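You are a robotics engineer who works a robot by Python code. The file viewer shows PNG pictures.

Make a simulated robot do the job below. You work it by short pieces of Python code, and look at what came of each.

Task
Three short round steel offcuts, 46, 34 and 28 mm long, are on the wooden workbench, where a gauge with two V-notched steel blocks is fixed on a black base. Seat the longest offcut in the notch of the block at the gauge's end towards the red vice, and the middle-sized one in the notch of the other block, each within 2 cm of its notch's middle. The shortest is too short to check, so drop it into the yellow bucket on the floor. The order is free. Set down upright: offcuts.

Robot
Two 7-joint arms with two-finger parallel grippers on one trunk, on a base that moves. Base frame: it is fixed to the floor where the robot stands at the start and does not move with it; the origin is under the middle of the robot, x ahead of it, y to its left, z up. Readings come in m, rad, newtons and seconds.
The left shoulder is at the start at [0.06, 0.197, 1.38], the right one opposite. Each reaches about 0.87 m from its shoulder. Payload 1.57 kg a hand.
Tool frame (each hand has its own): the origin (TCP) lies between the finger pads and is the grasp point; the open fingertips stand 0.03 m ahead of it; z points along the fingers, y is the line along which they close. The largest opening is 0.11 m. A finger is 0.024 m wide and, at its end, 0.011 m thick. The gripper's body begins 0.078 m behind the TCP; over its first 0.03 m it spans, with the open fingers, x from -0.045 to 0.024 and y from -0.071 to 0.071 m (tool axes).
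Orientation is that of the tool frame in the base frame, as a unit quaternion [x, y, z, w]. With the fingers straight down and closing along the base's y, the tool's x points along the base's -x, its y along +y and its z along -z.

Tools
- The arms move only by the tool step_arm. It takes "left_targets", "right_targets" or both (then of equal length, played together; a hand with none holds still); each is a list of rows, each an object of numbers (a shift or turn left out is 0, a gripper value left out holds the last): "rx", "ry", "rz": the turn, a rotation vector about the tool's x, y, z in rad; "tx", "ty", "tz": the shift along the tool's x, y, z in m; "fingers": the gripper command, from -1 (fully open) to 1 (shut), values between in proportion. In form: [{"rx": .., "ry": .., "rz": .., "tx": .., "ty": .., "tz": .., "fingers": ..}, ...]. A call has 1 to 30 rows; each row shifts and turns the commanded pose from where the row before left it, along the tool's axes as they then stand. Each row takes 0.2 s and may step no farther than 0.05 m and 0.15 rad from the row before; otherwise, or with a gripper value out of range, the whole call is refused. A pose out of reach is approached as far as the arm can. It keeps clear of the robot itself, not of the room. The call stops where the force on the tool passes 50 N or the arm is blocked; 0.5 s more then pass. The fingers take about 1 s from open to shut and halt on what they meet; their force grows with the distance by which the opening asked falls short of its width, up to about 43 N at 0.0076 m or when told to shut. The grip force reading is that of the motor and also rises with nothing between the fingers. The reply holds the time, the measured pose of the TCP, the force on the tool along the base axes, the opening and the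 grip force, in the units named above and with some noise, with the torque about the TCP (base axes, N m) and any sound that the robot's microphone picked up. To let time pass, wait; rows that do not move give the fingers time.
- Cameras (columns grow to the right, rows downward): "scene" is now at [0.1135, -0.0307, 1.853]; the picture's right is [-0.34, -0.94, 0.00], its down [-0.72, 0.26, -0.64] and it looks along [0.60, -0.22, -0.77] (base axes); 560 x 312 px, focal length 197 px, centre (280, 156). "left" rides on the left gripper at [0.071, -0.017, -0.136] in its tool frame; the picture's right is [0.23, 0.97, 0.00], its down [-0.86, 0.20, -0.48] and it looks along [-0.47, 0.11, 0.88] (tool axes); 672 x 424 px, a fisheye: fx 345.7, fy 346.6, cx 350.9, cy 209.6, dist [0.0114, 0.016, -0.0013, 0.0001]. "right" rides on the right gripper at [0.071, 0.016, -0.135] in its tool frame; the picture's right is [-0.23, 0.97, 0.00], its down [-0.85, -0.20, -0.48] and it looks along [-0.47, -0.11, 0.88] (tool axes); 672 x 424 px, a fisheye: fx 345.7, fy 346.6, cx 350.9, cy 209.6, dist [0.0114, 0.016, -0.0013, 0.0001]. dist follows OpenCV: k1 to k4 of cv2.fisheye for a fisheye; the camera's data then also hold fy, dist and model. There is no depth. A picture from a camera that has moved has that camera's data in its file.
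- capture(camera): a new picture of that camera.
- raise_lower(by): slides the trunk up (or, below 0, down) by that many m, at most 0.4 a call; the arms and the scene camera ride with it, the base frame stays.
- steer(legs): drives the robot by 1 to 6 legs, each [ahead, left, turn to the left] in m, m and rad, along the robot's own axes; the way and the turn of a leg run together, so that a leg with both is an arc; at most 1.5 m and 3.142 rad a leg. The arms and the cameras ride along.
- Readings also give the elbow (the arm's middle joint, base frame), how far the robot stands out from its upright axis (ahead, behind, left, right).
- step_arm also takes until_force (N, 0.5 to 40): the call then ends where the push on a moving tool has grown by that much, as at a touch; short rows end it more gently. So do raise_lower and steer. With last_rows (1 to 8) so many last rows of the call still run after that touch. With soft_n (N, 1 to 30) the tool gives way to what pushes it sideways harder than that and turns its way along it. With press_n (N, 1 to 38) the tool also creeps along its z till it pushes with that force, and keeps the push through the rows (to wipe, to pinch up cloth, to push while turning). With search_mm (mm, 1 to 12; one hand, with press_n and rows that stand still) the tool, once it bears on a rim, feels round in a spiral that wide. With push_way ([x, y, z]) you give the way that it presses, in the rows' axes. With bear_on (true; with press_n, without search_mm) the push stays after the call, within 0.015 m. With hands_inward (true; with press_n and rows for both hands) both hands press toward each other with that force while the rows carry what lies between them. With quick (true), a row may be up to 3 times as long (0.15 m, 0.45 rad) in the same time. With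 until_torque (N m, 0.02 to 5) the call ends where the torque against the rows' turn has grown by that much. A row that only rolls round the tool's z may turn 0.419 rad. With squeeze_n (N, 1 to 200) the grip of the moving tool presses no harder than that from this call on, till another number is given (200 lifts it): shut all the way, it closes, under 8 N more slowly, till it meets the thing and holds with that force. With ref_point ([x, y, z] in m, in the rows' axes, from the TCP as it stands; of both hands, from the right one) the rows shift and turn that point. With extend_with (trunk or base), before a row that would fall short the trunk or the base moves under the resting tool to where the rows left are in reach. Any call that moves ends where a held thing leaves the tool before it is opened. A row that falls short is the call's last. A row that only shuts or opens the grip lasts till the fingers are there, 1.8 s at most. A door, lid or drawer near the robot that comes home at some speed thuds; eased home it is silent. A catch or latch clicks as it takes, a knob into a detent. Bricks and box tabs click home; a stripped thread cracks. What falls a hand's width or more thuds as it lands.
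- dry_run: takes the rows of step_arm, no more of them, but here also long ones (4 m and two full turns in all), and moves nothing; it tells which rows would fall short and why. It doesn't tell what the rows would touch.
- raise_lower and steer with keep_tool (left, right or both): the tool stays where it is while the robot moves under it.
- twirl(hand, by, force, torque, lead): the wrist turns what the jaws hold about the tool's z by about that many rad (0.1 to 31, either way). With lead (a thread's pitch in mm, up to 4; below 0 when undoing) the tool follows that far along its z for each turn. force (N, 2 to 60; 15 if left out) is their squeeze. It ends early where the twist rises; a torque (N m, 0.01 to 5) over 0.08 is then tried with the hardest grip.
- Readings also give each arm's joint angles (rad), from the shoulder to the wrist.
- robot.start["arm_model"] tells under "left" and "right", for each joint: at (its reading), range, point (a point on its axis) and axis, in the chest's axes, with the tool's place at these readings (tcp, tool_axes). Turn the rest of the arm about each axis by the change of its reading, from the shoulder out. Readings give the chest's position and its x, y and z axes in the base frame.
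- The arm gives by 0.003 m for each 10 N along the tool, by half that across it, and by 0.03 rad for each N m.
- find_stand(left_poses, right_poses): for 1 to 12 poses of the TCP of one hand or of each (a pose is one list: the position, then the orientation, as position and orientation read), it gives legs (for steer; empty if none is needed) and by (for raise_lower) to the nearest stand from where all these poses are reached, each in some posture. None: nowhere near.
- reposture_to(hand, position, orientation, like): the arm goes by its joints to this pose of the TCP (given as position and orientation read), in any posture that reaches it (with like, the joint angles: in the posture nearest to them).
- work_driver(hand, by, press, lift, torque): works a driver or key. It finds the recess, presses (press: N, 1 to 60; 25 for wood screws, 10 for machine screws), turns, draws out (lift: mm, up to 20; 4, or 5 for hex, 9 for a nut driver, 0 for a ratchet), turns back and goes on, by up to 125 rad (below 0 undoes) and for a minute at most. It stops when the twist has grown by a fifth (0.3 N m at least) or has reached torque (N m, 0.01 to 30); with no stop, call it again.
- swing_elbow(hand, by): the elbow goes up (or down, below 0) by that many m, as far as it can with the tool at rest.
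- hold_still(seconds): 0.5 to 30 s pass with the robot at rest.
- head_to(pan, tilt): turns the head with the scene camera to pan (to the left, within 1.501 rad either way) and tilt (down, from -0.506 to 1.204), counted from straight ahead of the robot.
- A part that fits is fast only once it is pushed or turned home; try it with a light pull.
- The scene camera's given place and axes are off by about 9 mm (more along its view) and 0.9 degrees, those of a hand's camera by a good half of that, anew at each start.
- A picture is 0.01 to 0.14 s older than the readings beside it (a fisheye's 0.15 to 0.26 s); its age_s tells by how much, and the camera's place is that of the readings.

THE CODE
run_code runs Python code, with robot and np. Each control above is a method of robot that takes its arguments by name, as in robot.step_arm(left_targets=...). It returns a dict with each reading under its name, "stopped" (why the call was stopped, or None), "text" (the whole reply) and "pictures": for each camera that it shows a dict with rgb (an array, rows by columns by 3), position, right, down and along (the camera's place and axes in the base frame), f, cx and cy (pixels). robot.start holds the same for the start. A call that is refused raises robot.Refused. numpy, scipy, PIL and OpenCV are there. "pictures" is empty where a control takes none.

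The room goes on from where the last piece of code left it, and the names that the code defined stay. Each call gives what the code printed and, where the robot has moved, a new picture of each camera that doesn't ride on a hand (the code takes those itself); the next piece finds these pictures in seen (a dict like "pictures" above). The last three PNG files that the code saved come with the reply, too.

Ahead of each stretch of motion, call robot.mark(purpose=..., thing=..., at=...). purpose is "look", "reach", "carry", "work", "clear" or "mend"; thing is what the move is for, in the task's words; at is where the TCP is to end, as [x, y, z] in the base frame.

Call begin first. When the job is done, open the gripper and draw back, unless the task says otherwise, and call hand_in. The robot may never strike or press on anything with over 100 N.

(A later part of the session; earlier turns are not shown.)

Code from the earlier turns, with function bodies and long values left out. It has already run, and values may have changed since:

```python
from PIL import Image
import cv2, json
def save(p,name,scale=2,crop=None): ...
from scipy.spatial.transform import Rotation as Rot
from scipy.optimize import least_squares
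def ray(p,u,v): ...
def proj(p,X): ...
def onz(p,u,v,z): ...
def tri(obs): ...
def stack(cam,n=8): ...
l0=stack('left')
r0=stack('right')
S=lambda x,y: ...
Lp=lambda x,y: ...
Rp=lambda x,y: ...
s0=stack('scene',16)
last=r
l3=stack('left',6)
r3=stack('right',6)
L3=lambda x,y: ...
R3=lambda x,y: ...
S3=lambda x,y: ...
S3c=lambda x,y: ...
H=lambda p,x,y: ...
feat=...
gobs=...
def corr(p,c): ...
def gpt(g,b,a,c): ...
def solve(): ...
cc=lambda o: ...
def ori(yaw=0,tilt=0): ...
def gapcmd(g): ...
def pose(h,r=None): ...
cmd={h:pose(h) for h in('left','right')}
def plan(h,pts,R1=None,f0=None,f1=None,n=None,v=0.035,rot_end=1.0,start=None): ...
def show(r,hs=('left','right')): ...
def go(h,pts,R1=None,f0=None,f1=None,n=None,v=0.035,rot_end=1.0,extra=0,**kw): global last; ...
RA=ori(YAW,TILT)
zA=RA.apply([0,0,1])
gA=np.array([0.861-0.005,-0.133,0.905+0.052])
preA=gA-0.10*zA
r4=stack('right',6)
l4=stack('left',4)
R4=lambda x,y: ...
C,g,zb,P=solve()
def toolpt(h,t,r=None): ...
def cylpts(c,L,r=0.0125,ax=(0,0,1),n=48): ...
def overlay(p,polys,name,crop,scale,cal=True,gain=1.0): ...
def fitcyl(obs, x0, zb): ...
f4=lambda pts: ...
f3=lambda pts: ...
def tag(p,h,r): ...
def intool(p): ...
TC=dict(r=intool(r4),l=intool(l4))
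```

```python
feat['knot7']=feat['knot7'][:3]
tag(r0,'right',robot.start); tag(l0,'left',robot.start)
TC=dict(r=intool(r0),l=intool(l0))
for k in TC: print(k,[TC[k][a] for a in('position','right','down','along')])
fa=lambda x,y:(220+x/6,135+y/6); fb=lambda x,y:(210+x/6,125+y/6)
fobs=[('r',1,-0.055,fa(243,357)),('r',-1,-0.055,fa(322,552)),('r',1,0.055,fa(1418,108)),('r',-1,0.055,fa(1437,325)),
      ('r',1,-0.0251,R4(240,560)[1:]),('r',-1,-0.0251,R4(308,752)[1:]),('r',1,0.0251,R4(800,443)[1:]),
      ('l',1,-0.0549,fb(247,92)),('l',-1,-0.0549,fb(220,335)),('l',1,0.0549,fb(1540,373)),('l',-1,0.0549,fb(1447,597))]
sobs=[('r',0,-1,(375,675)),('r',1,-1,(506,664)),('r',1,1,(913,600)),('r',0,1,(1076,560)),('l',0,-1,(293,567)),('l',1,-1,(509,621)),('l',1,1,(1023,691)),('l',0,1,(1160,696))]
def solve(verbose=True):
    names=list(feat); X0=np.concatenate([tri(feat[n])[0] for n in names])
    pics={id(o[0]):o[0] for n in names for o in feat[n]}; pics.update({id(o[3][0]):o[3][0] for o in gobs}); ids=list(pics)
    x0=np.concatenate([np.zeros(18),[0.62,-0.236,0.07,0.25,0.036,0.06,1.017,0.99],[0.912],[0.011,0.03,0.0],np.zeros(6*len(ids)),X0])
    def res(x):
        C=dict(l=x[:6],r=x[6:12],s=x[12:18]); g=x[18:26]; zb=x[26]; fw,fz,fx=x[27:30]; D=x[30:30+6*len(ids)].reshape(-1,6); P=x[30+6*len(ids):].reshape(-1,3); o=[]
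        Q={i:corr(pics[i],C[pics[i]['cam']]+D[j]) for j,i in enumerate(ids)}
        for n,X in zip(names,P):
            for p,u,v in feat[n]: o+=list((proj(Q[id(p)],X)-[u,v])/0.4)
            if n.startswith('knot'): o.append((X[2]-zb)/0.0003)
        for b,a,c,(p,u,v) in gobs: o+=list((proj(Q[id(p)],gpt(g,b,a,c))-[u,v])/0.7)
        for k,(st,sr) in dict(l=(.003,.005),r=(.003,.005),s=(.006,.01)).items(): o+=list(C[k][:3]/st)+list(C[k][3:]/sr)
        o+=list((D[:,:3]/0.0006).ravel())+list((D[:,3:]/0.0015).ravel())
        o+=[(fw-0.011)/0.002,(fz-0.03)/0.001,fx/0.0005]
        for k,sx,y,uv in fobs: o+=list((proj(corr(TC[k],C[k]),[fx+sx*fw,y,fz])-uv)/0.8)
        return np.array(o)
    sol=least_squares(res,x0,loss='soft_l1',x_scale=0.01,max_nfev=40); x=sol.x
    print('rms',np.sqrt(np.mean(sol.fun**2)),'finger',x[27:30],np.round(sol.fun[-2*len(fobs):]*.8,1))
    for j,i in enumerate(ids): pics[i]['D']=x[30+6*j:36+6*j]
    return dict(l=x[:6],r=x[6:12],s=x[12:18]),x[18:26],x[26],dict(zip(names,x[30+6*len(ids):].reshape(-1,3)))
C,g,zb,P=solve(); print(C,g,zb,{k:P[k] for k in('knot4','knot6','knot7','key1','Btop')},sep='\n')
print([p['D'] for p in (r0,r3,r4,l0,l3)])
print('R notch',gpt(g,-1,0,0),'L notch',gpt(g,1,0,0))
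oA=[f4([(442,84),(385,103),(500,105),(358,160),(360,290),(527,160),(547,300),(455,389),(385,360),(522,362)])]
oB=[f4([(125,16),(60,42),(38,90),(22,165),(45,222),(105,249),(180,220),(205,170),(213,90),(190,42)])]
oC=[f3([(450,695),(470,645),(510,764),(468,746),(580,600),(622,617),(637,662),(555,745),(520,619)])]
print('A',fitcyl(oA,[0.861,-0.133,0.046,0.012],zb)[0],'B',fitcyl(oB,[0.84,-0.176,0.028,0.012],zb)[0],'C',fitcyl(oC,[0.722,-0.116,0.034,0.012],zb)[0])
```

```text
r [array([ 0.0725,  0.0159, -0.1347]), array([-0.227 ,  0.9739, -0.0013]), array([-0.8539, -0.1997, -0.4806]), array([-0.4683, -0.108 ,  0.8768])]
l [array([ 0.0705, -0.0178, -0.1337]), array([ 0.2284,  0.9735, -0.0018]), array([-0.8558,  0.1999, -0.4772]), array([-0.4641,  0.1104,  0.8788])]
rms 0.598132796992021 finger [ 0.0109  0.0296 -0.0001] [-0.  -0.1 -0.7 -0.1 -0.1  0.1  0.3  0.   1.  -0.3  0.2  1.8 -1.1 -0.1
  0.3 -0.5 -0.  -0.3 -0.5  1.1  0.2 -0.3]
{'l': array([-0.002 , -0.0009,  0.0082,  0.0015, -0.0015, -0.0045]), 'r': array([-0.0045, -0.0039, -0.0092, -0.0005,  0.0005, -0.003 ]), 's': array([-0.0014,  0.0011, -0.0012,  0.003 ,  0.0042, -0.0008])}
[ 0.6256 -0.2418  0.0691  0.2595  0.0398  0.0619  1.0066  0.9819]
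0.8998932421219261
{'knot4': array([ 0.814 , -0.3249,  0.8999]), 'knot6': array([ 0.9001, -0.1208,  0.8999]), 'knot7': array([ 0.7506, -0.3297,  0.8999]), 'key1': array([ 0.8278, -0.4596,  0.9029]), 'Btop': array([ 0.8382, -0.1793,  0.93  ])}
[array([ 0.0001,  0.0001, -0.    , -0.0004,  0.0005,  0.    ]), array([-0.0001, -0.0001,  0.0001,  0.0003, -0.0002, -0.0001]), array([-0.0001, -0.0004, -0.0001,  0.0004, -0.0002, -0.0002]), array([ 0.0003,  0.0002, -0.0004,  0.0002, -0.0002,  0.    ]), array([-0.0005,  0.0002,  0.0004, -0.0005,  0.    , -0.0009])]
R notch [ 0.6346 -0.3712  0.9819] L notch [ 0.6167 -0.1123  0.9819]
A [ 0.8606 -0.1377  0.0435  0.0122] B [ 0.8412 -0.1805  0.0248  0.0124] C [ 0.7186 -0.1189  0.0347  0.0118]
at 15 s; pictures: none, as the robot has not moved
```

```python
ps=np.array([robot.capture(camera='right')['pictures']['right']['position'] for _ in range(8)]); print(ps.mean(0),ps.std(0))
TC['r']['position']=np.array([0.071,0.016,-0.135]); TC['l']['position']=np.array([0.071,-0.017,-0.136])
def tcp_from_cam(p):
    k=p['cam']; M=np.array([p['right'],p['down'],p['along']]).T; T=np.array([TC[k][a] for a in('right','down','along')]).T
    R=Rot.from_matrix(M@T.T); return p['position']-R.apply(TC[k]['position']),R
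print(tcp_from_cam(r4)[0],cmd['right'][0],(tcp_from_cam(r4)[1]*cmd['right'][1].inv()).as_rotvec())
print(tcp_from_cam(r3)[0],tcp_from_cam(l3)[0],cmd['left'][0])
C,g,zb,P=solve(); print(C,g,zb)
print('R notch',gpt(g,-1,0,0),'L notch',gpt(g,1,0,0))
A_=fitcyl(oA,[0.861,-0.133,0.046,0.012],zb)[0]; B_=fitcyl(oB,[0.84,-0.176,0.028,0.012],zb)[0]; C_=fitcyl(oC,[0.722,-0.116,0.034,0.012],zb)[0]
print(A_,B_,C_)
overlay(r4,cylpts([*A_[:2],zb],.046,.0125)+cylpts([*B_[:2],zb],.028,.0125),'a.png',(265,85,385,165),10,gain=1.4)
```

```text
[ 0.7212 -0.1233  1.1662] [0. 0. 0.]
[ 0.8277 -0.1314  1.0561] [ 0.8285 -0.135   1.0531] [ 0.0007 -0.0015  0.0018]
[ 0.4966 -0.2995  1.1765] [0.676  0.0664 1.1392] [0.6753 0.0658 1.1386]
rms 0.6271392442124245 finger [ 0.0109  0.0295 -0.0001] [-0.2 -0.1 -0.9  0.   0.2 -0.1  0.6 -0.1  0.9 -0.3  0.2  1.9 -0.9 -0.2
  0.4 -0.3  0.1 -0.2 -0.9  1.1 -0.1 -0.5]
{'l': array([-0.0026, -0.0014,  0.0098,  0.0031, -0.003 , -0.0038]), 'r': array([-0.0047, -0.0053, -0.0092, -0.0008, -0.001 , -0.0026]), 's': array([-0.0015,  0.0016, -0.0001,  0.0023,  0.0053, -0.0004])} [ 0.625  -0.2425  0.068   0.2596  0.0398  0.0619  1.0054  0.9807] 0.898742128534816
R notch [ 0.6338 -0.372   0.9807] L notch [ 0.6162 -0.1129  0.9807]
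[ 0.8597 -0.1381  0.0435  0.0122] [ 0.8402 -0.1808  0.0248  0.0124] [ 0.7183 -0.1197  0.0347  0.0118]
at 15 s; pictures: a.png
```

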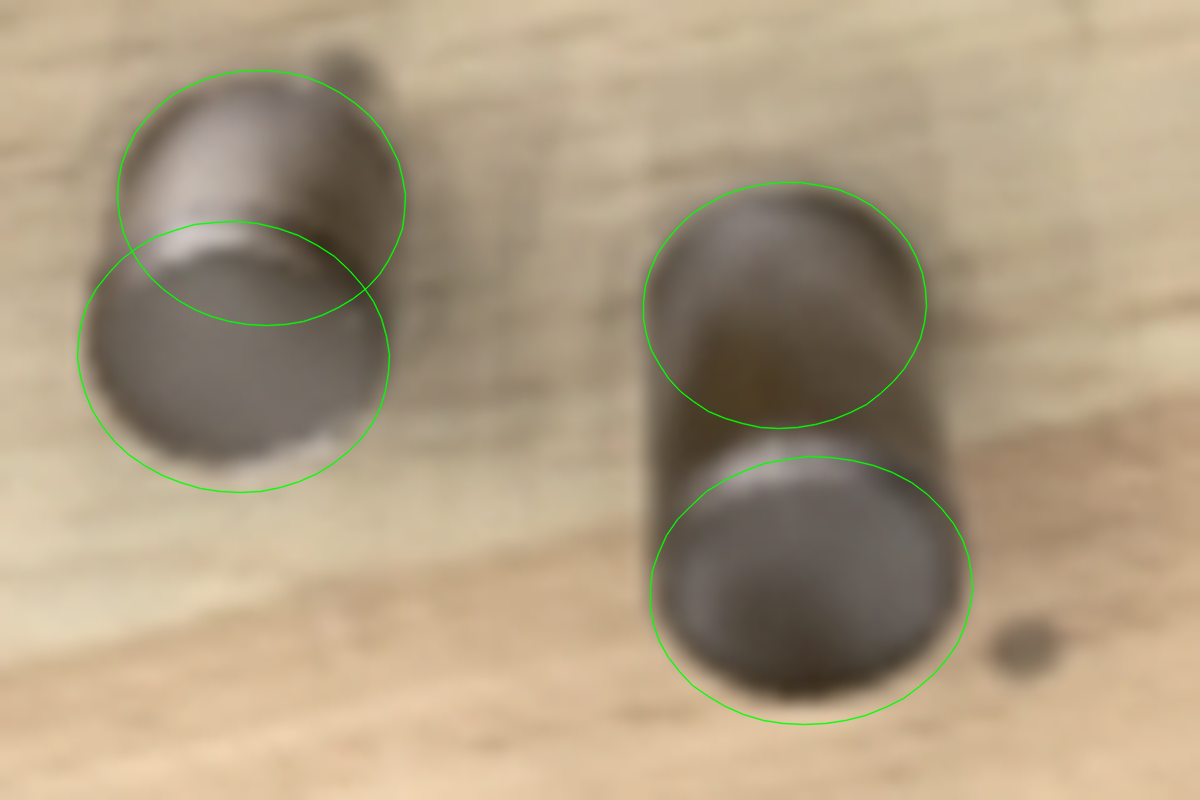

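```python
def snap(h,n=6):
    p=stack(h,n); p['cam']=h[0]; return p
cmd['right']=(tcp_from_cam(r4)[0],cmd['right'][1])
gA=np.array([0.8593-0.0052,-0.1381-0.0004,0.900+0.052])
robot.mark(purpose='reach',thing='longest offcut',at=list(map(float,gA)))
go('right',[gA-0.04*zA,gA],RA,gapcmd(0.05),gapcmd(0.039),n=7,rot_end=0.6)
r5=snap('right'); print(tcp_from_cam(r5)[0],gA,(tcp_from_cam(r5)[1]*RA.inv()).as_rotvec())
overlay(r5,cylpts([0.8593,-0.1381,zb],.046,.0125)+cylpts([*B_[:2],zb],.028,.0125),'a.png',(250,110,470,290),5,gain=1.5)
```

```text
t 16.9 stopped None
right [ 0.8547 -0.1398  0.9485] err [ 0.6 -1.3 -3.5] rot err [-0.0002 -0.006   0.0027] F [0.0, -0.1, 0.4] T [-0.02, -0.02, 0.02] gap 0.0397 grip 0.1
["right joints allow a turn about the tool's z of: [3.316, -3.491]"]
[ 0.8543 -0.14    0.9505] [ 0.8541 -0.1385  0.952 ] [-0.0038 -0.0015  0.0041]
at 17 s; pictures: scene, a.png
```

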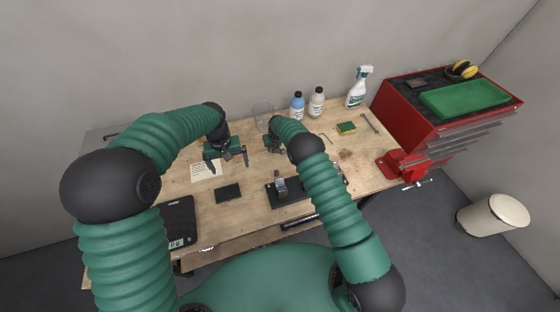

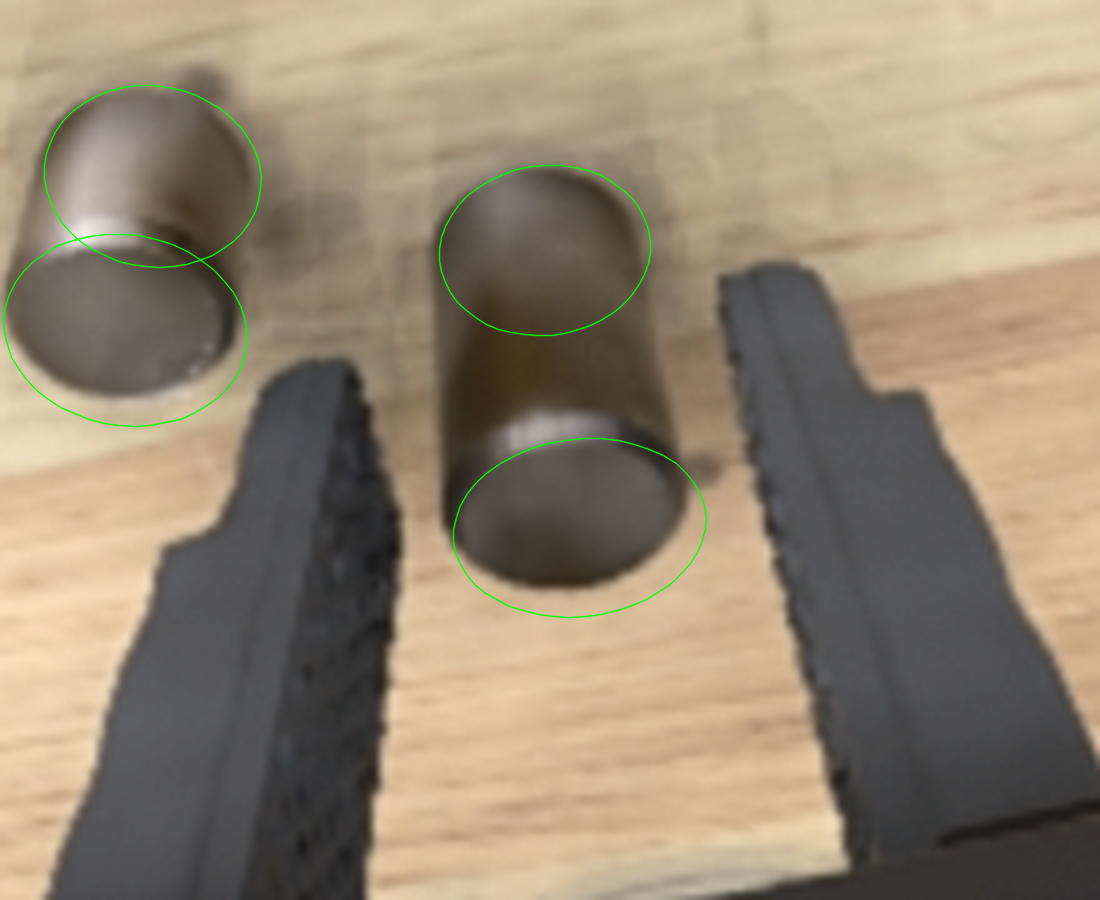

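```python
last=robot.step_arm(right_targets=[{'fingers':1.0}],squeeze_n=30); show(last,('right',))
r6=snap('right'); print(tcp_from_cam(r6)[0],(tcp_from_cam(r6)[1]*RA.inv()).as_rotvec())
save(r6,'a.png',8,(300,125,430,250))
```

```text
t 18.3 stopped None
right [ 0.8549 -0.1401  0.9487] err [ 0.8 -1.6 -3.3] rot err [-0.0024  0.0002  0.0024] F [-0.3, -0.6, 0.6] T [0.0, 0.01, -0.02] gap 0.0243 grip 25.1
["right joints allow a turn about the tool's z of: [3.316, -3.491]"]
[ 0.8555 -0.1389  0.9511] [-0.0021  0.0018  0.0019]
at 18 s; pictures: scene, a.png
```

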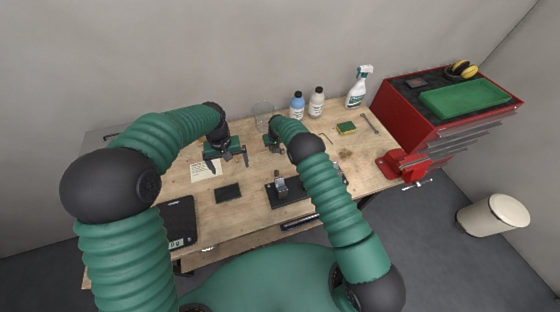

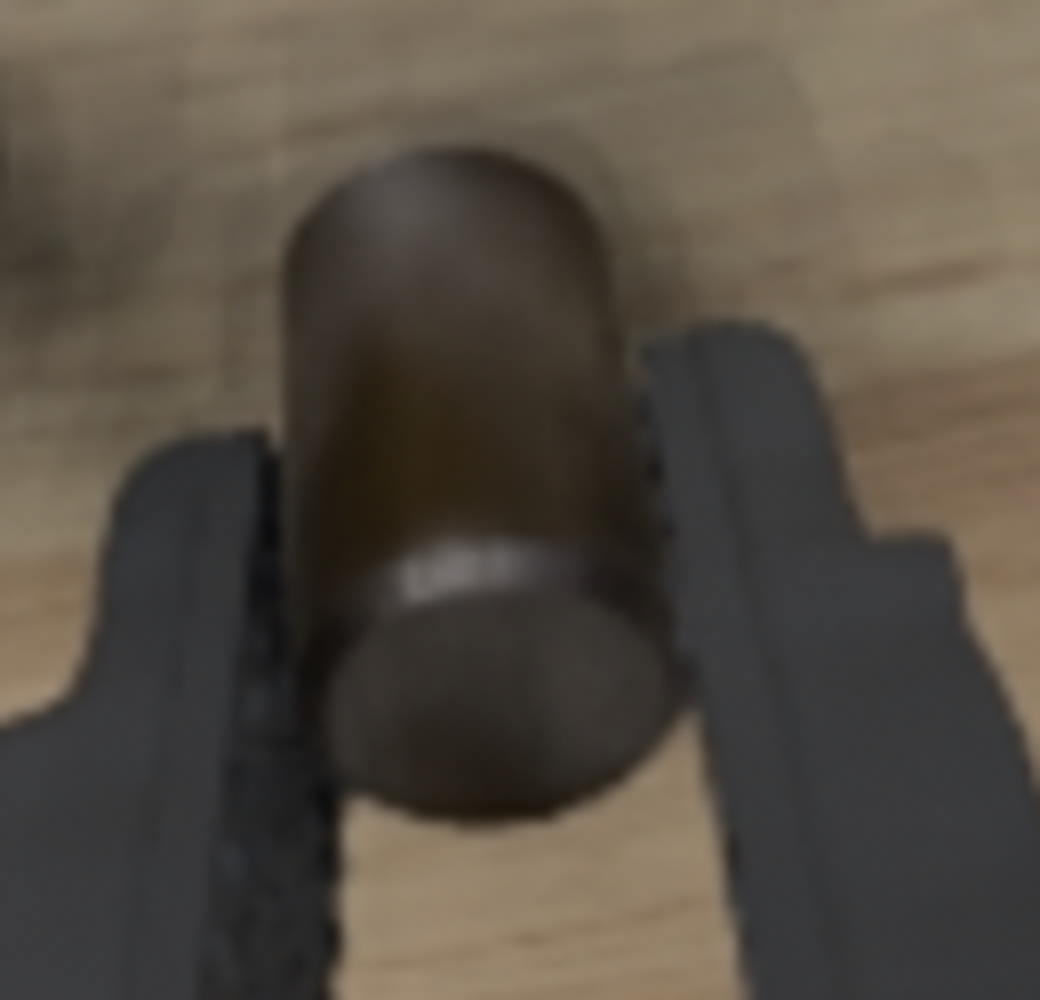

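```python
cmd['right']=(np.array([0.8549,-0.1397,0.9497]),RA)
offA=np.array([0.0044,0.0003,-0.0497])
NR=np.array([0.6340,-0.372,0.982]); seatA=NR+[0,0,0.0115]-offA; hovA=seatA+[0,0,0.018]
pts=[[0.852,-0.141,1.06],[0.76,-0.24,1.13],hovA+[0,0,0.06],hovA]
rows,_=plan('right',pts); print(len(rows),robot.dry_run(right_targets=rows)['text'])
robot.mark(purpose='carry',thing='longest offcut',at=list(map(float,seatA)))
go('right',pts,extra=2)
r7=snap('right'); print(tcp_from_cam(r7)[0],hovA,(tcp_from_cam(r7)[1]*RA.inv()).as_rotvec())
def blockpolys(g,b):
    return [np.array([gpt(g,b,a,c) for a,c in[(-1,-1),(1,-1),(1,0),(1,1),(-1,1),(-1,0),(-1,-1)]]),np.array([gpt(g,b,-1,0),gpt(g,b,1,0)])]
overlay(r7,blockpolys(g,-1),'a.png',(270,60,470,260),5,gain=1.2); save(r7,'b.png',2)
```

```text
20 every row is in reach
t 21.0 stopped stopped in row 12 (right hand): the held thing left the tool; the commanded pose is now the measured one
right [ 0.7706 -0.2275  1.104 ] err [0. 0. 0.] rot err [-0.0005 -0.006   0.0047] F [0.0, -0.7, 0.3] T [0.01, 0.05, 0.0] gap 0.0 grip 13.8
["right joints allow a turn about the tool's z of: [3.491, -3.491]", 'heard: thud', 'stopped in row 12 (right hand): the held thing left the tool; the commanded pose is now the measured one']
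[ 0.7677 -0.2257  1.1063] [ 0.6296 -0.3723  1.0612] [-0.0044 -0.0031  0.0046]
at 21 s; pictures: scene, a.png, b.png
```

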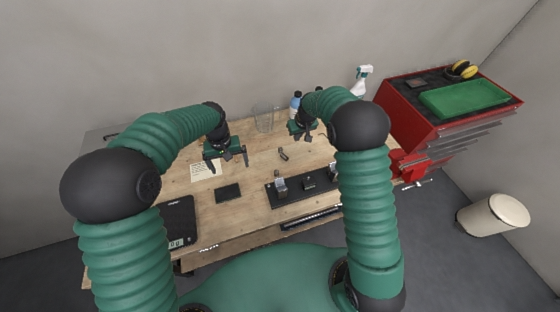

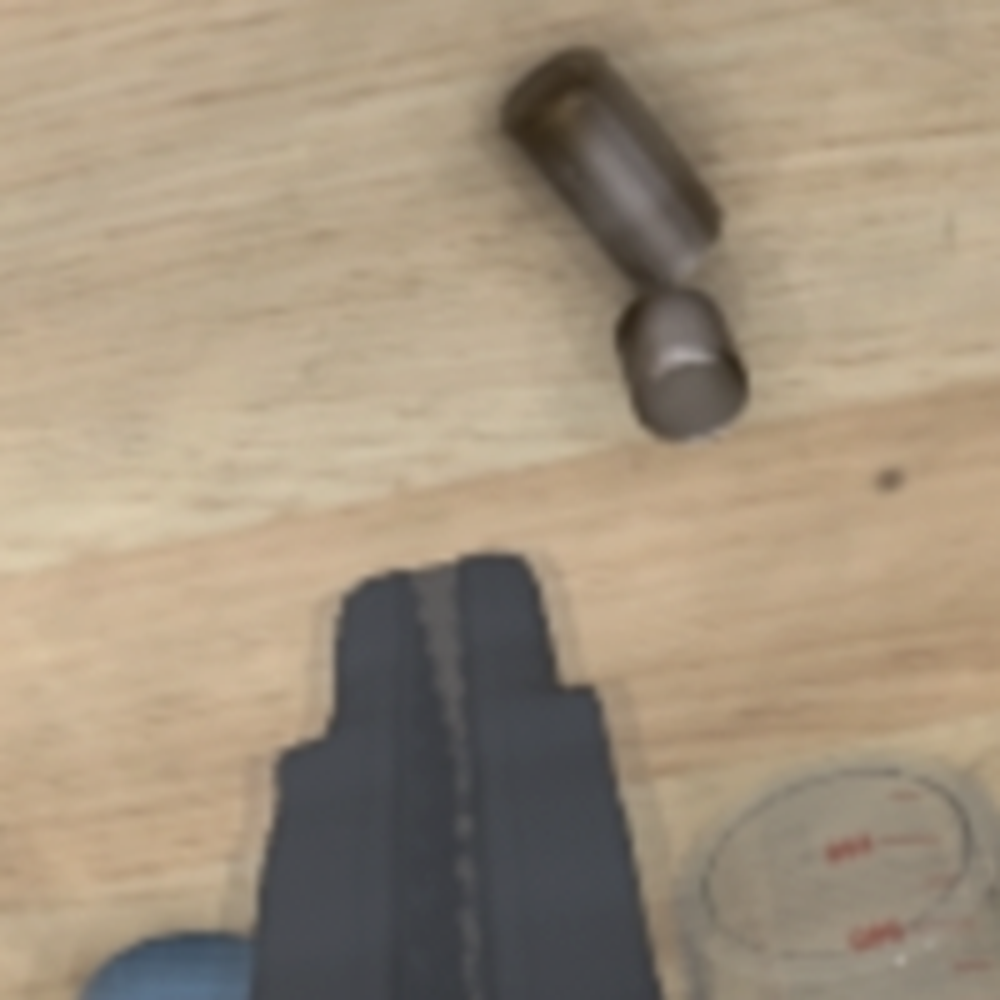

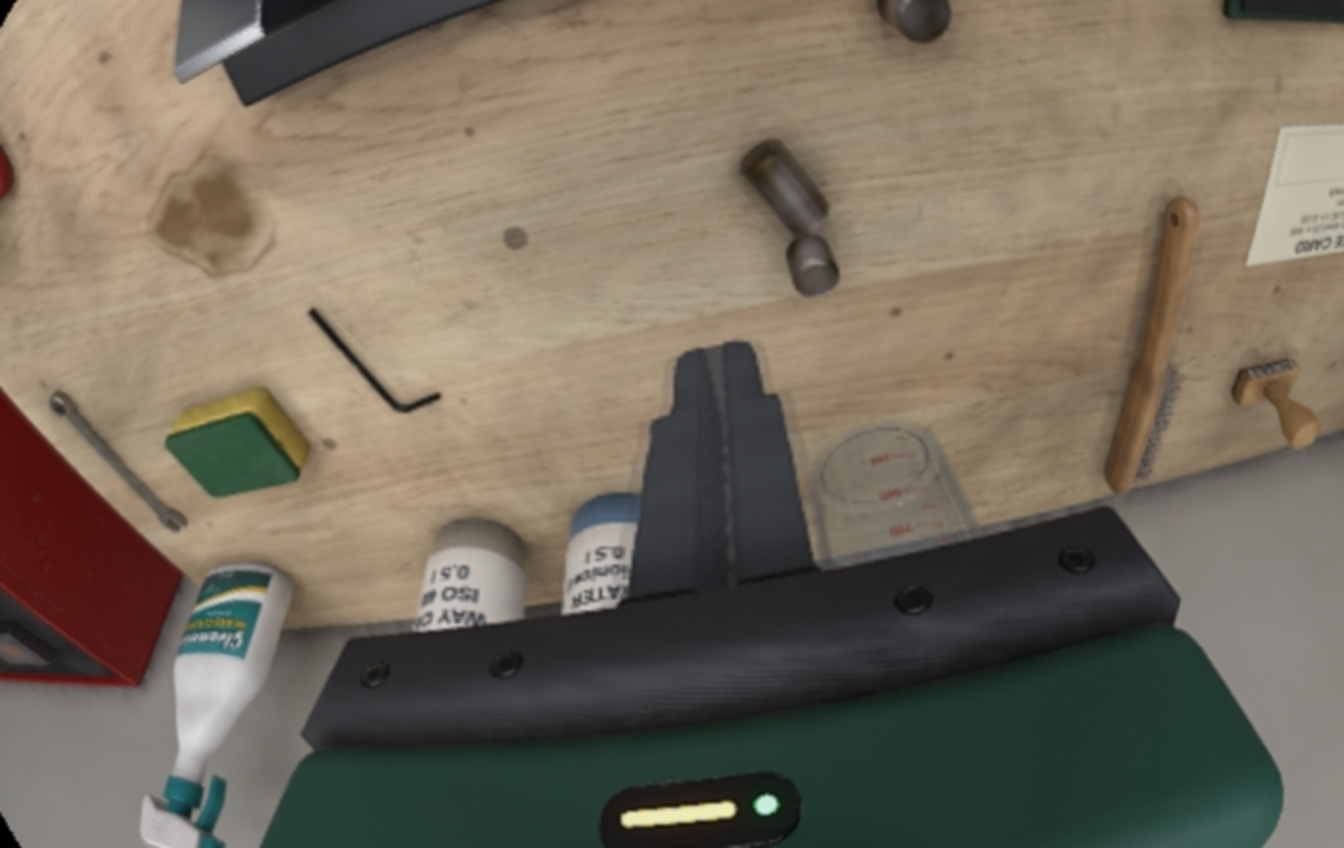

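```python
import time
r7=snap('right'); time.sleep(1.0); r7b=snap('right'); l7=snap('left')
print(np.abs(r7['rgb'][60:160,360:430].astype(float)-r7b['rgb'][60:160,360:430]).max())
save(r7b,'a.png',10,(350,55,450,160)); save(l7,'b.png',6,(90,80,270,230))
print(robot.capture(camera='right')['text'])
```

```text
4.0
taken
at 21 s; pictures: a.png, b.png
```

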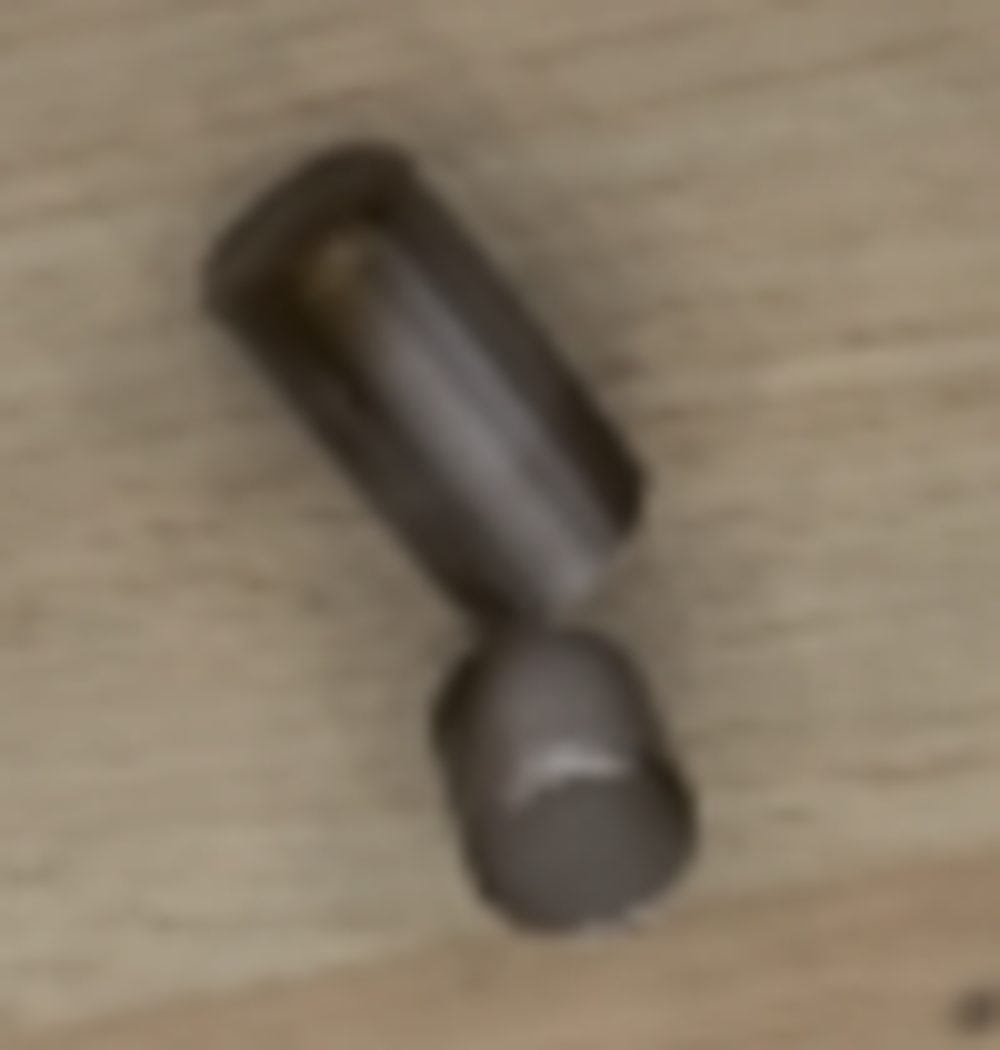

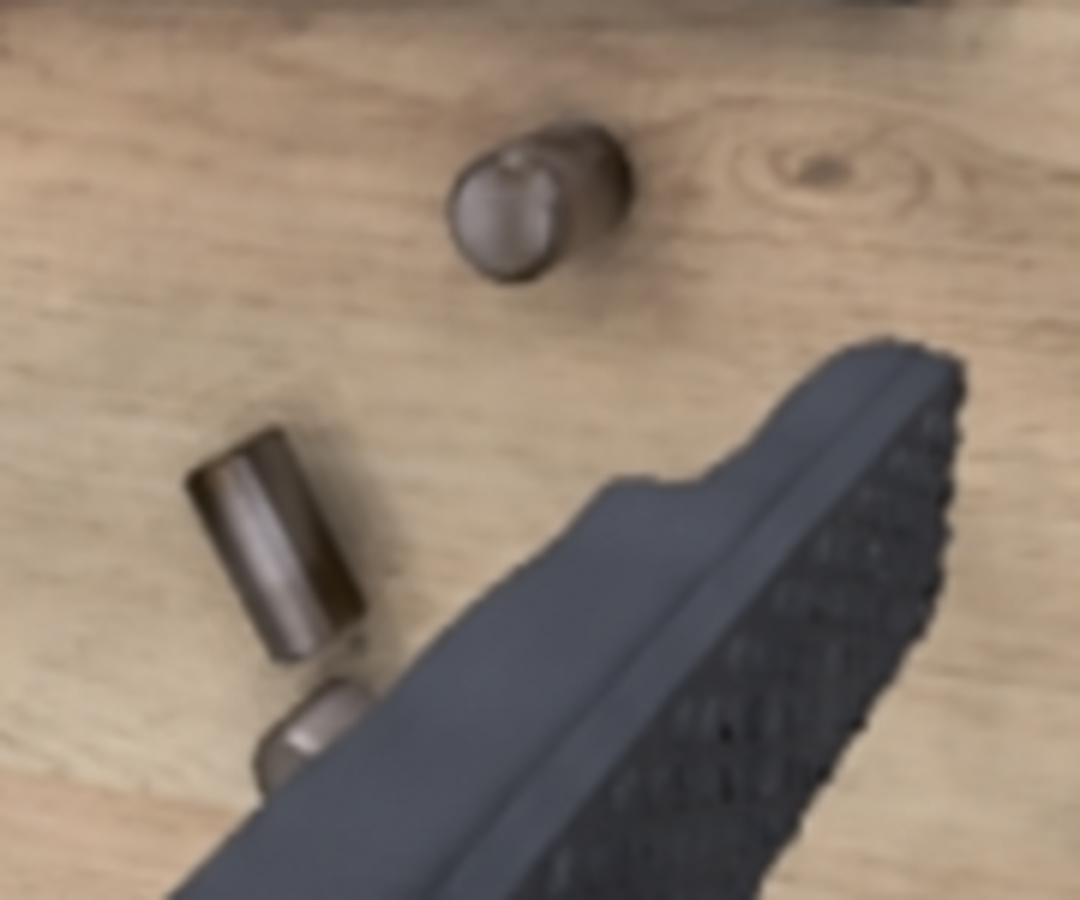

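```python
from scipy.spatial import ConvexHull
def cylhull(q,c,ax,L,r=0.0125,ch=0.0018):
    ax=np.array(ax,float); c=np.array(c)
    rings=cylpts(c-ax*(L/2-ch),L-2*ch,r,ax,72)+cylpts(c-ax*L/2,L,r-ch,ax,72)
    uv=proj(q,np.concatenate(rings)); return ConvexHull(uv),uv
def outres(q,c,ax,L,pts,**k):
    E=cylhull(q,c,ax,L,**k)[0].equations; return [np.max(E[:,:2]@np.array(pt)+E[:,2]) for pt in pts]
cq=lambda p:corr(p,C[p['cam']])
R7=lambda x,y:(350+x/10,55+y/10); L7=lambda x,y:(90+x/6,80+y/6)
zb=0.8995
pa_r=[R7(*p) for p in[(203,280),(240,212),(300,167),(360,141),(408,155),(520,308),(645,480),(637,525),(590,580),(300,415),(400,535),(460,597),(210,310)]]
pa_l=[L7(*p) for p in[(185,482),(228,452),(277,425),(325,515),(366,605),(330,640),(285,662),(225,570)]]
def rA(x):
    ax=[np.cos(x[2]),np.sin(x[2]),0]; c=[x[0],x[1],x[4]]
    return outres(cq(r7b),c,ax,x[3],pa_r)+outres(cq(l7),c,ax,x[3],pa_l)+[(x[4]-zb-0.0125)/0.001]
s=least_squares(rA,[0.81,-0.19,0.5,0.046,zb+.0125],x_scale=[.001,.001,.02,.001,.001]); print(s.x,np.round(s.fun,1)); Alie=s.x
pb=[R7(*p) for p in[(432,720),(460,660),(560,627),(615,660),(696,815),(670,885),(560,936),(490,905),(455,820)]]
s=least_squares(lambda x:outres(cq(r7b),[x[0],x[1],zb+x[2]/2],[0,0,1],x[2],pb),[0.85,-0.17,0.028],x_scale=.001); print(s.x,np.round(s.fun,1)); B_=s.x
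s=least_squares(lambda x:outres(cq(l3),[x[0],x[1],zb+x[2]/2],[0,0,1],x[2],oC[0][1]),[0.72,-0.12,0.034],x_scale=.001); print(s.x,np.round(s.fun,1)); C_=s.x
print('knot4',onz(cq(r7b),515/2,238/2,zb),P['knot4'],'knot6',onz(cq(r7b),896/2,312/2,zb),P['knot6'],'Ctop',onz(cq(r7b),921/2,17/2,zb+.034))
```

```text
[ 0.8025 -0.1831  0.5491  0.0441  0.9121] [ 0.1  0.  -0.4 -0.1 -0.4 -1.3 -0.3  0.5  0.8 -0.4 -0.1 -0.4 -0.6 -0.2
 -0.   0.9 -0.2 -0.6 -0.4 -0.3 -0.3  0.1]
[ 0.8519 -0.1727  0.0246] [-0.2  0.5  0.3 -1.   0.1 -0.1  0.2 -0.3 -0.6]
[ 0.7184 -0.1198  0.0331] [-0.1 -0.3 -0.3  0.4 -0.5  0.4 -0.  -0.8 -0.3]
knot4 [ 0.8129 -0.3249  0.8995] [ 0.8129 -0.3257  0.8988] knot6 [ 0.8994 -0.1214  0.8995] [ 0.8993 -0.1215  0.8987] Ctop [ 0.7187 -0.1223  0.9335]
at 21 s; pictures: none, as the robot has not moved
```

```python
cmd['right']=((tcp_from_cam(r7b)[0]+pose('right')[0])/2,pose('right')[1])
print(cmd['right'][0],tcp_from_cam(r7b)[0])
aA=np.array([np.cos(Alie[2]),np.sin(Alie[2]),0]); RG=ori(Alie[2],0)
gA2=np.array([Alie[0],Alie[1],0])+0.0085*aA+[0,0,0.933]
YAW=0.069; RH=ori(YAW,np.pi/2); ex=np.array([np.cos(YAW),np.sin(YAW),0]); ey=np.array([-np.sin(YAW),np.cos(YAW),0])
seatH=NR+[0,0,0.043]-0.021*ex
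rows1,e1=plan('right',[gA2+[0,0,0.10],gA2],RG,1,gapcmd(.042),rot_end=0.7)
rows2,e2=plan('right',[gA2+[0,0,0.16],seatH+[0.03,0,0.14],seatH+[0,0,0.02]],RH,start=e1,n=20)
rows3,e3=plan('right',[seatH],start=e2,n=1)
print(len(rows1),robot.dry_run(right_targets=rows1)['text'])
r1c,_=plan('right',[gA2],RG,n=2)
print(robot.dry_run(right_targets=r1c+rows2+rows3)['text'])
for n,o in dict(vice_handle=[H(r3,152,385),H(r0,299,492)],jaw=[H(r3,222,478),H(r0,362,597)]).items(): print(n,tri([cc(x) for x in o]))
```

```text
[ 0.769  -0.2265  1.1052] [ 0.7674 -0.2256  1.1064]
10 every row is in reach
every row is in reach
vice_handle (array([ 0.491 , -0.7215,  0.9469]), [array([ 0.8, -1.1]), array([-0.6,  1. ])])
jaw (array([ 0.5571, -0.6438,  1.0124]), [array([-4.8,  6. ]), array([ 3.4, -4.7])])
at 21 s; pictures: scene
```

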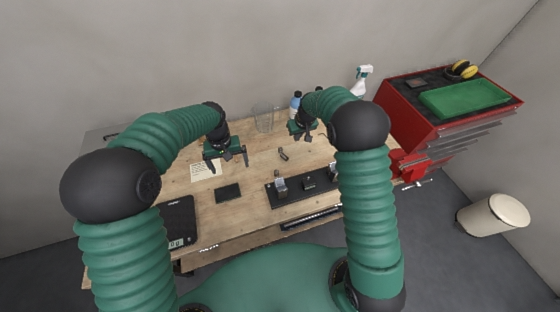

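```python
robot.mark(purpose='mend',thing='longest offcut',at=list(map(float,gA2)))
go('right',[gA2+[0,0,0.11],gA2+[0,0,0.032]],RG,1,gapcmd(.044),rot_end=0.8,n=10,squeeze_n=200)
r8=snap('right'); r8=snap('right'); print(tcp_from_cam(r8)[0],cmd['right'][0],(tcp_from_cam(r8)[1]*RG.inv()).as_rotvec())
def hullpoly(c,ax,L,r=.0125,ch=.0018): return cylpts(np.array(c)-np.array(ax)*(L/2-ch),L-2*ch,r,ax)
overlay(r8,hullpoly([Alie[0],Alie[1],zb+.0125],aA,.046)+hullpoly([B_[0],B_[1],zb+.014],[0,0,1],.028),'a.png',(250,80,470,280),5,gain=1.3)
```

```text
t 24.0 stopped None
right [ 0.8101 -0.1794  0.9637] err [ 0.368  -0.7288 -1.3   ] rot err [0.0033 0.003  0.0039] F [0.3, -0.2, 0.5] T [0.0, 0.01, 0.03] gap 0.044 grip 0.1
["right joints allow a turn about the tool's z of: [3.84, -2.793]"]
[ 0.8108 -0.1779  0.9651] [ 0.8097 -0.1787  0.965 ] [-0.0008  0.0024  0.0015]
at 24 s; pictures: scene, a.png
```

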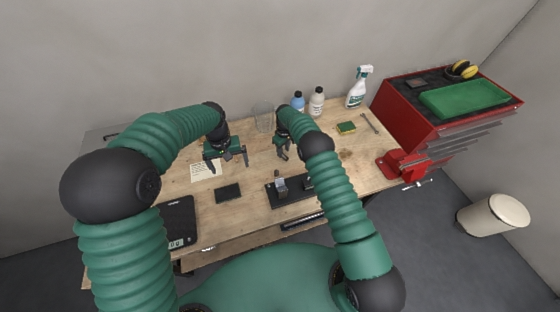

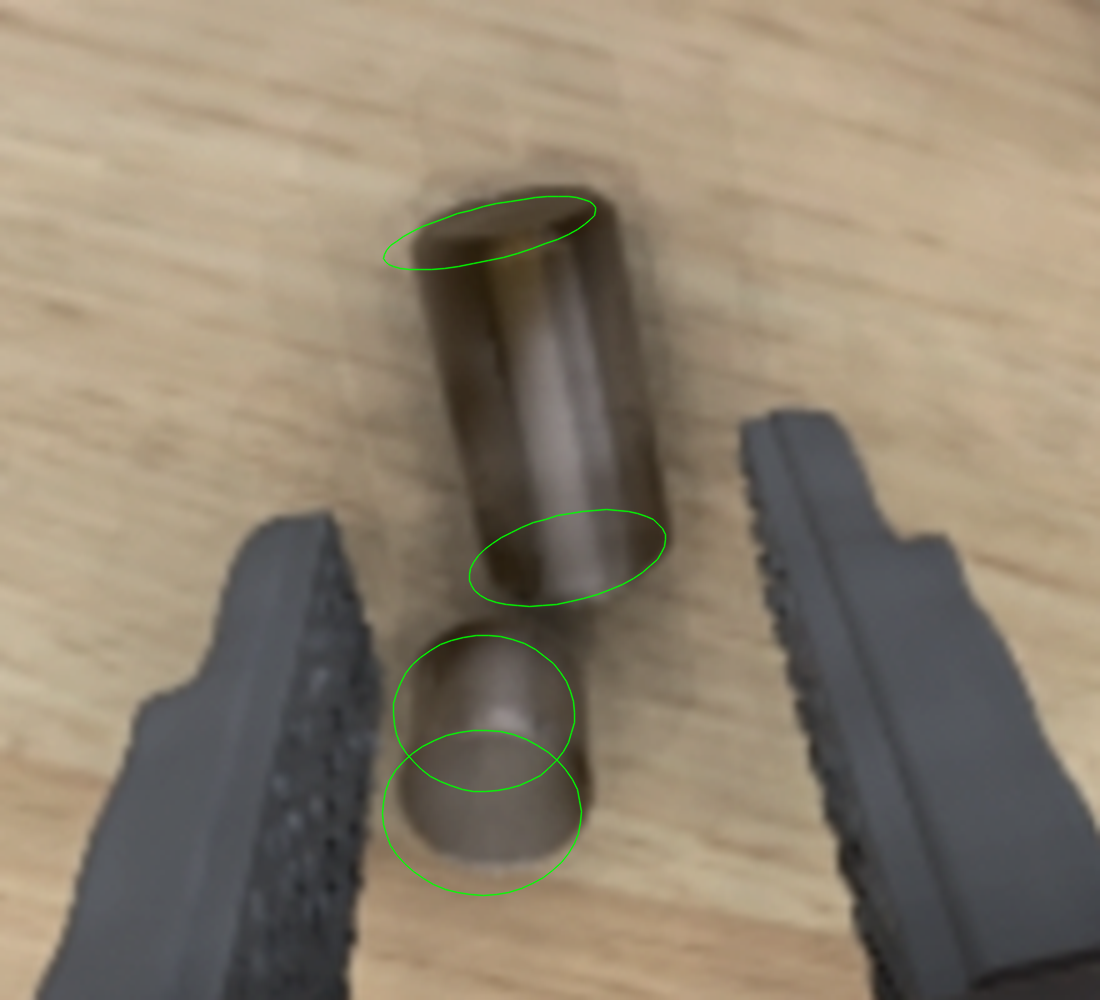

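```python
gA2=gA2+RG.apply([0,0.0018,0])
go('right',[gA2],n=4,until_force=6)
if not last['stopped']:
    last=robot.step_arm(right_targets=[{'fingers':1.0}]); show(last,('right',))
r9=snap('right'); r9=snap('right'); print(tcp_from_cam(r9)[0],gA2,(tcp_from_cam(r9)[1]*RG.inv()).as_rotvec())
save(r9,'a.png',7,(290,120,440,270))
```

```text
t 25.7 stopped None
right [ 0.8114 -0.1767  0.932 ] err [ 2.6075  0.4359 -1.    ] rot err [0.0033 0.003  0.0039] F [0.4, -0.1, 0.5] T [0.01, -0.02, 0.01] gap 0.044 grip 0.0
["right joints allow a turn about the tool's z of: [3.84, -2.618]"]
t 26.2 stopped None
right [ 0.8111 -0.1763  0.9321] err [ 2.3075  0.8359 -0.9   ] rot err [ 0.0005 -0.0019  0.0039] F [0.6, 0.8, 0.3] T [0.02, -0.04, -0.01] gap 0.0238 grip 42.8
["right joints allow a turn about the tool's z of: [3.84, -2.618]"]
[ 0.8088 -0.176   0.9336] [ 0.8088 -0.1771  0.933 ] [-0.0014 -0.0008  0.0024]
at 26 s; pictures: scene, a.png
```

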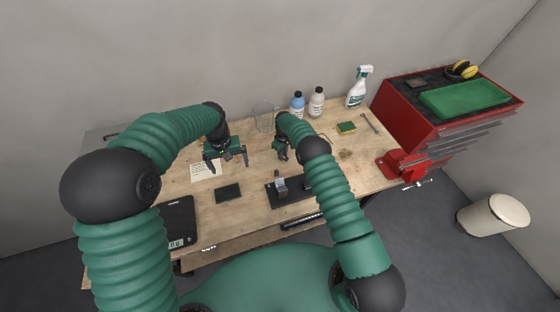

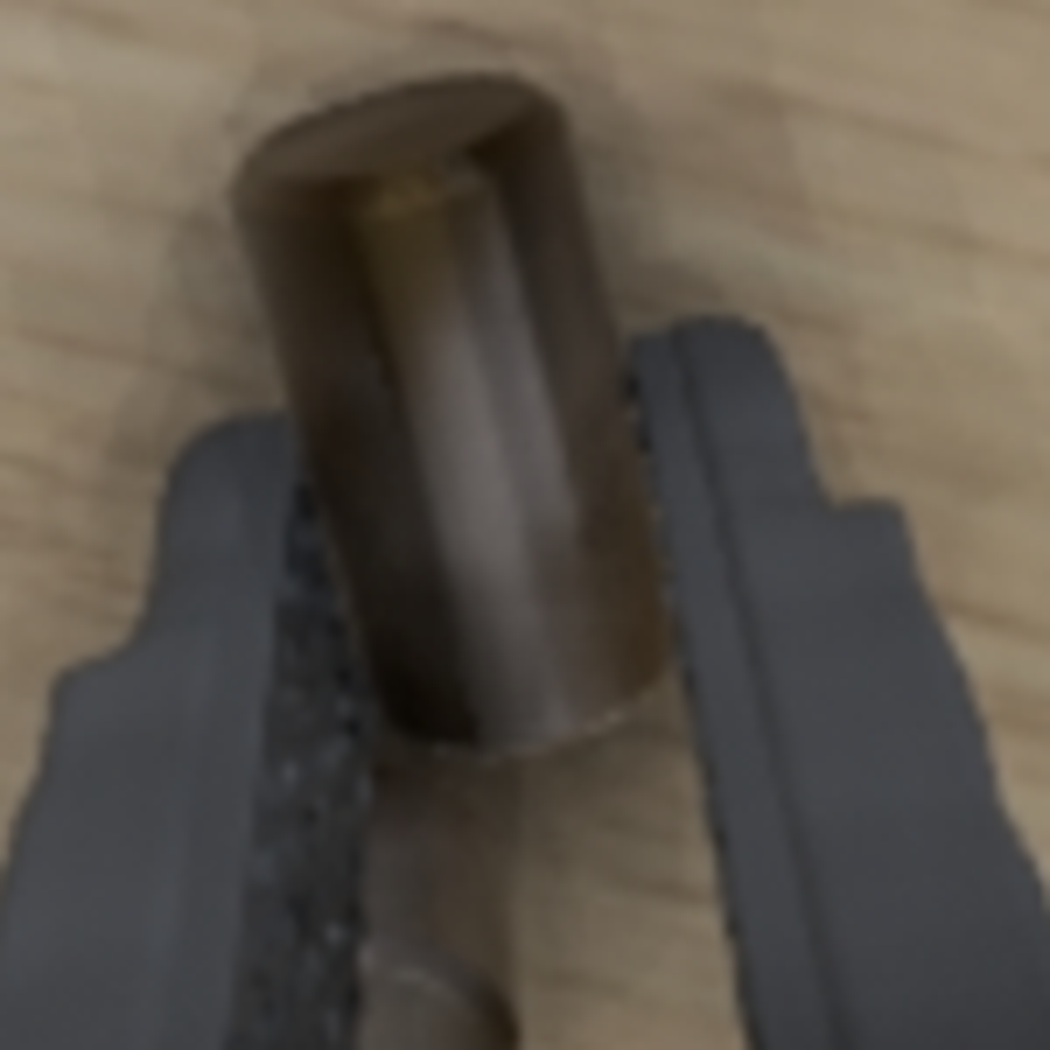

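```python
robot.mark(purpose='carry',thing='longest offcut',at=list(map(float,seatH)))
go('right',[gA2+[0,0,0.03]],n=4,extra=3)
ra=snap('right',3); ra=snap('right',4)
last=robot.hold_still(seconds=1.0); show(last,('right',))
rb=snap('right',4)
def side(ps,name,crop,scale,gain=1.3):
    ims=[np.array(Image.fromarray(np.clip(p['rgb']*gain,0,255).astype(np.uint8)).crop(crop).resize(((crop[2]-crop[0])*scale,(crop[3]-crop[1])*scale),Image.LANCZOS)) for p in ps]
    Image.fromarray(np.concatenate(ims,1)).save(name)
side([r9,ra,rb],'a.png',(305,120,415,245),5)
```

```text
t 27.7 stopped None
right [ 0.8096 -0.1769  0.9649] err [0.8075 0.2359 1.9   ] rot err [ 0.0005 -0.0019  0.0039] F [0.0, -0.9, -1.1] T [0.02, 0.0, -0.02] gap 0.0238 grip 42.6
["right joints allow a turn about the tool's z of: [3.84, -2.793]"]
t 28.7 stopped None
right [ 0.8096 -0.1769  0.9648] err [0.8075 0.2359 1.8   ] rot err [ 0.0005 -0.0019  0.0039] F [-0.2, -0.2, -2.4] T [0.01, -0.02, -0.03] gap 0.0238 grip 43.2
at 29 s; pictures: scene, a.png
```

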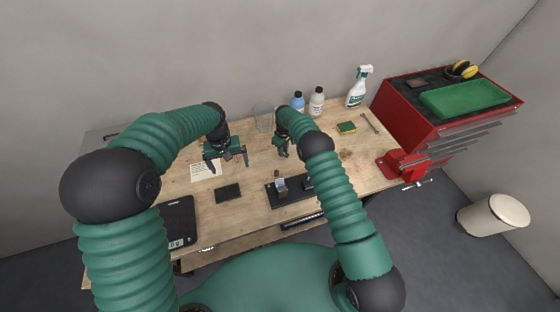

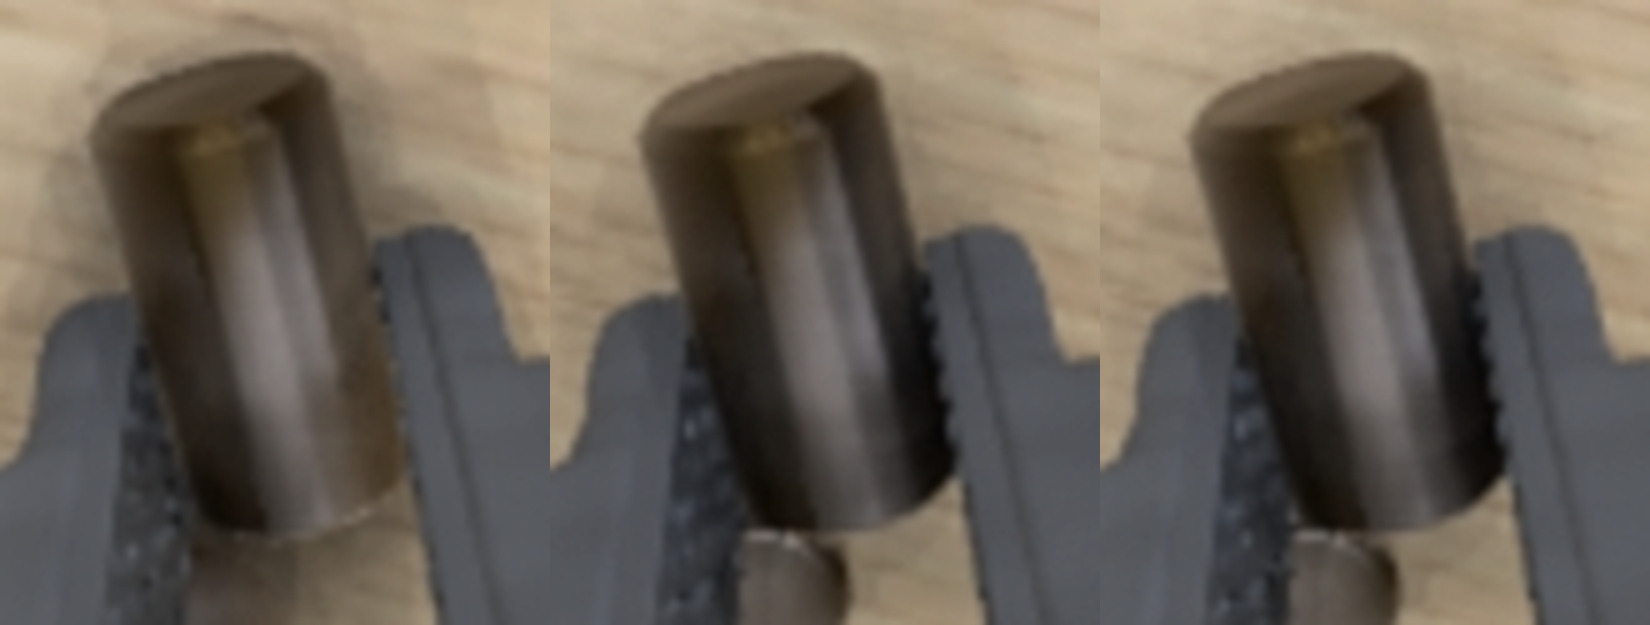

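```python
TR=corr(TC['r'],C['r']); TL=corr(TC['l'],C['l'])
pp=[(305+x/5,120+y/5) for x,y in[(92,135),(110,105),(180,70),(275,52),(315,62),(328,82),(375,260),(403,460),(385,500),(330,528),(260,533),(205,520),(185,490),(135,305)]]
def rT(x):
    ax=Rot.from_euler('y',x[3]).apply([1,0,0]); return outres(TR,x[:3],ax,0.046,pp)+[x[3]/0.01,(x[2]-0.021)/0.001]
s=least_squares(rT,[0.0085,0,0.021,0],x_scale=[.001,.001,.001,.02]); print(s.x,np.round(s.fun,1)); Atool=s.x[:3]
handpts=np.array([[x,y,z] for x in(-0.045,0.024) for y in(-.08,0,.08) for z in(-0.078,-0.11,-0.15)]+[[x,y,z] for x in(0.05,0.10) for y in(-.01,.04) for z in(-0.12,-0.17)]+[[x,y,z] for x in(-.05,.05) for y in(-.05,.05) for z in(-.18,-.24,-.29)]+[[0.032,0,0.021],[0.012,0,0.03],[0.012,0,-0.03]])
def clearance(rows,start):
    p,R=start; out=[]
    for r in rows:
        p=p+R.apply([r.get(k,0) for k in('tx','ty','tz')]); R=R*Rot.from_rotvec([r.get(k,0) for k in('rx','ry','rz')])
        W=p+R.apply(handpts); u=(W-[g[0],g[1],0])@ex; v=(W-[g[0],g[1],0])@ey
        top=np.where(u>-0.135,0.90,0.0); top=np.where((abs(u)<0.07)&(abs(v)<0.21),0.925,top); top=np.where((abs(u)<0.045)&(abs(v)<0.165),1.007,top)
        out.append(np.min(W[:,2]-top))
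    return np.round(out,3)
NR=gpt(g,-1,0,0)+[0,0,0.001]
seatH=NR+[0,0,0.011+0.023]-RH.apply(Atool); hovH=seatH+[0,0,0.012]
ptsA=[gA2+[-0.01,-0.005,0.14],[0.70,-0.31,1.17],hovH+[0.0,0,0.10],hovH]
rows,_=plan('right',ptsA,RH,n=24,rot_end=0.9); print(seatH,clearance(rows,cmd['right'])); print(robot.dry_run(right_targets=rows)['text'])
```

```text
[ 0.0102 -0.0001  0.023   0.002 ] [-1.  -0.9 -0.9 -0.3  0.  -1.3  0.5 -1.7  0.2 -0.5 -1.3 -0.4  0.1 -0.2
  0.2  2. ]
[ 0.6108 -0.3734  1.0259] [ 0.035  0.041  0.051  0.064  0.08   0.098  0.113  0.118  0.121  0.12
  0.122  0.142  0.135  0.137  0.099  0.093  0.081  0.064  0.047  0.031
  0.018  0.008  0.001 -0.001]
every row is in reach
at 29 s; pictures: scene
```

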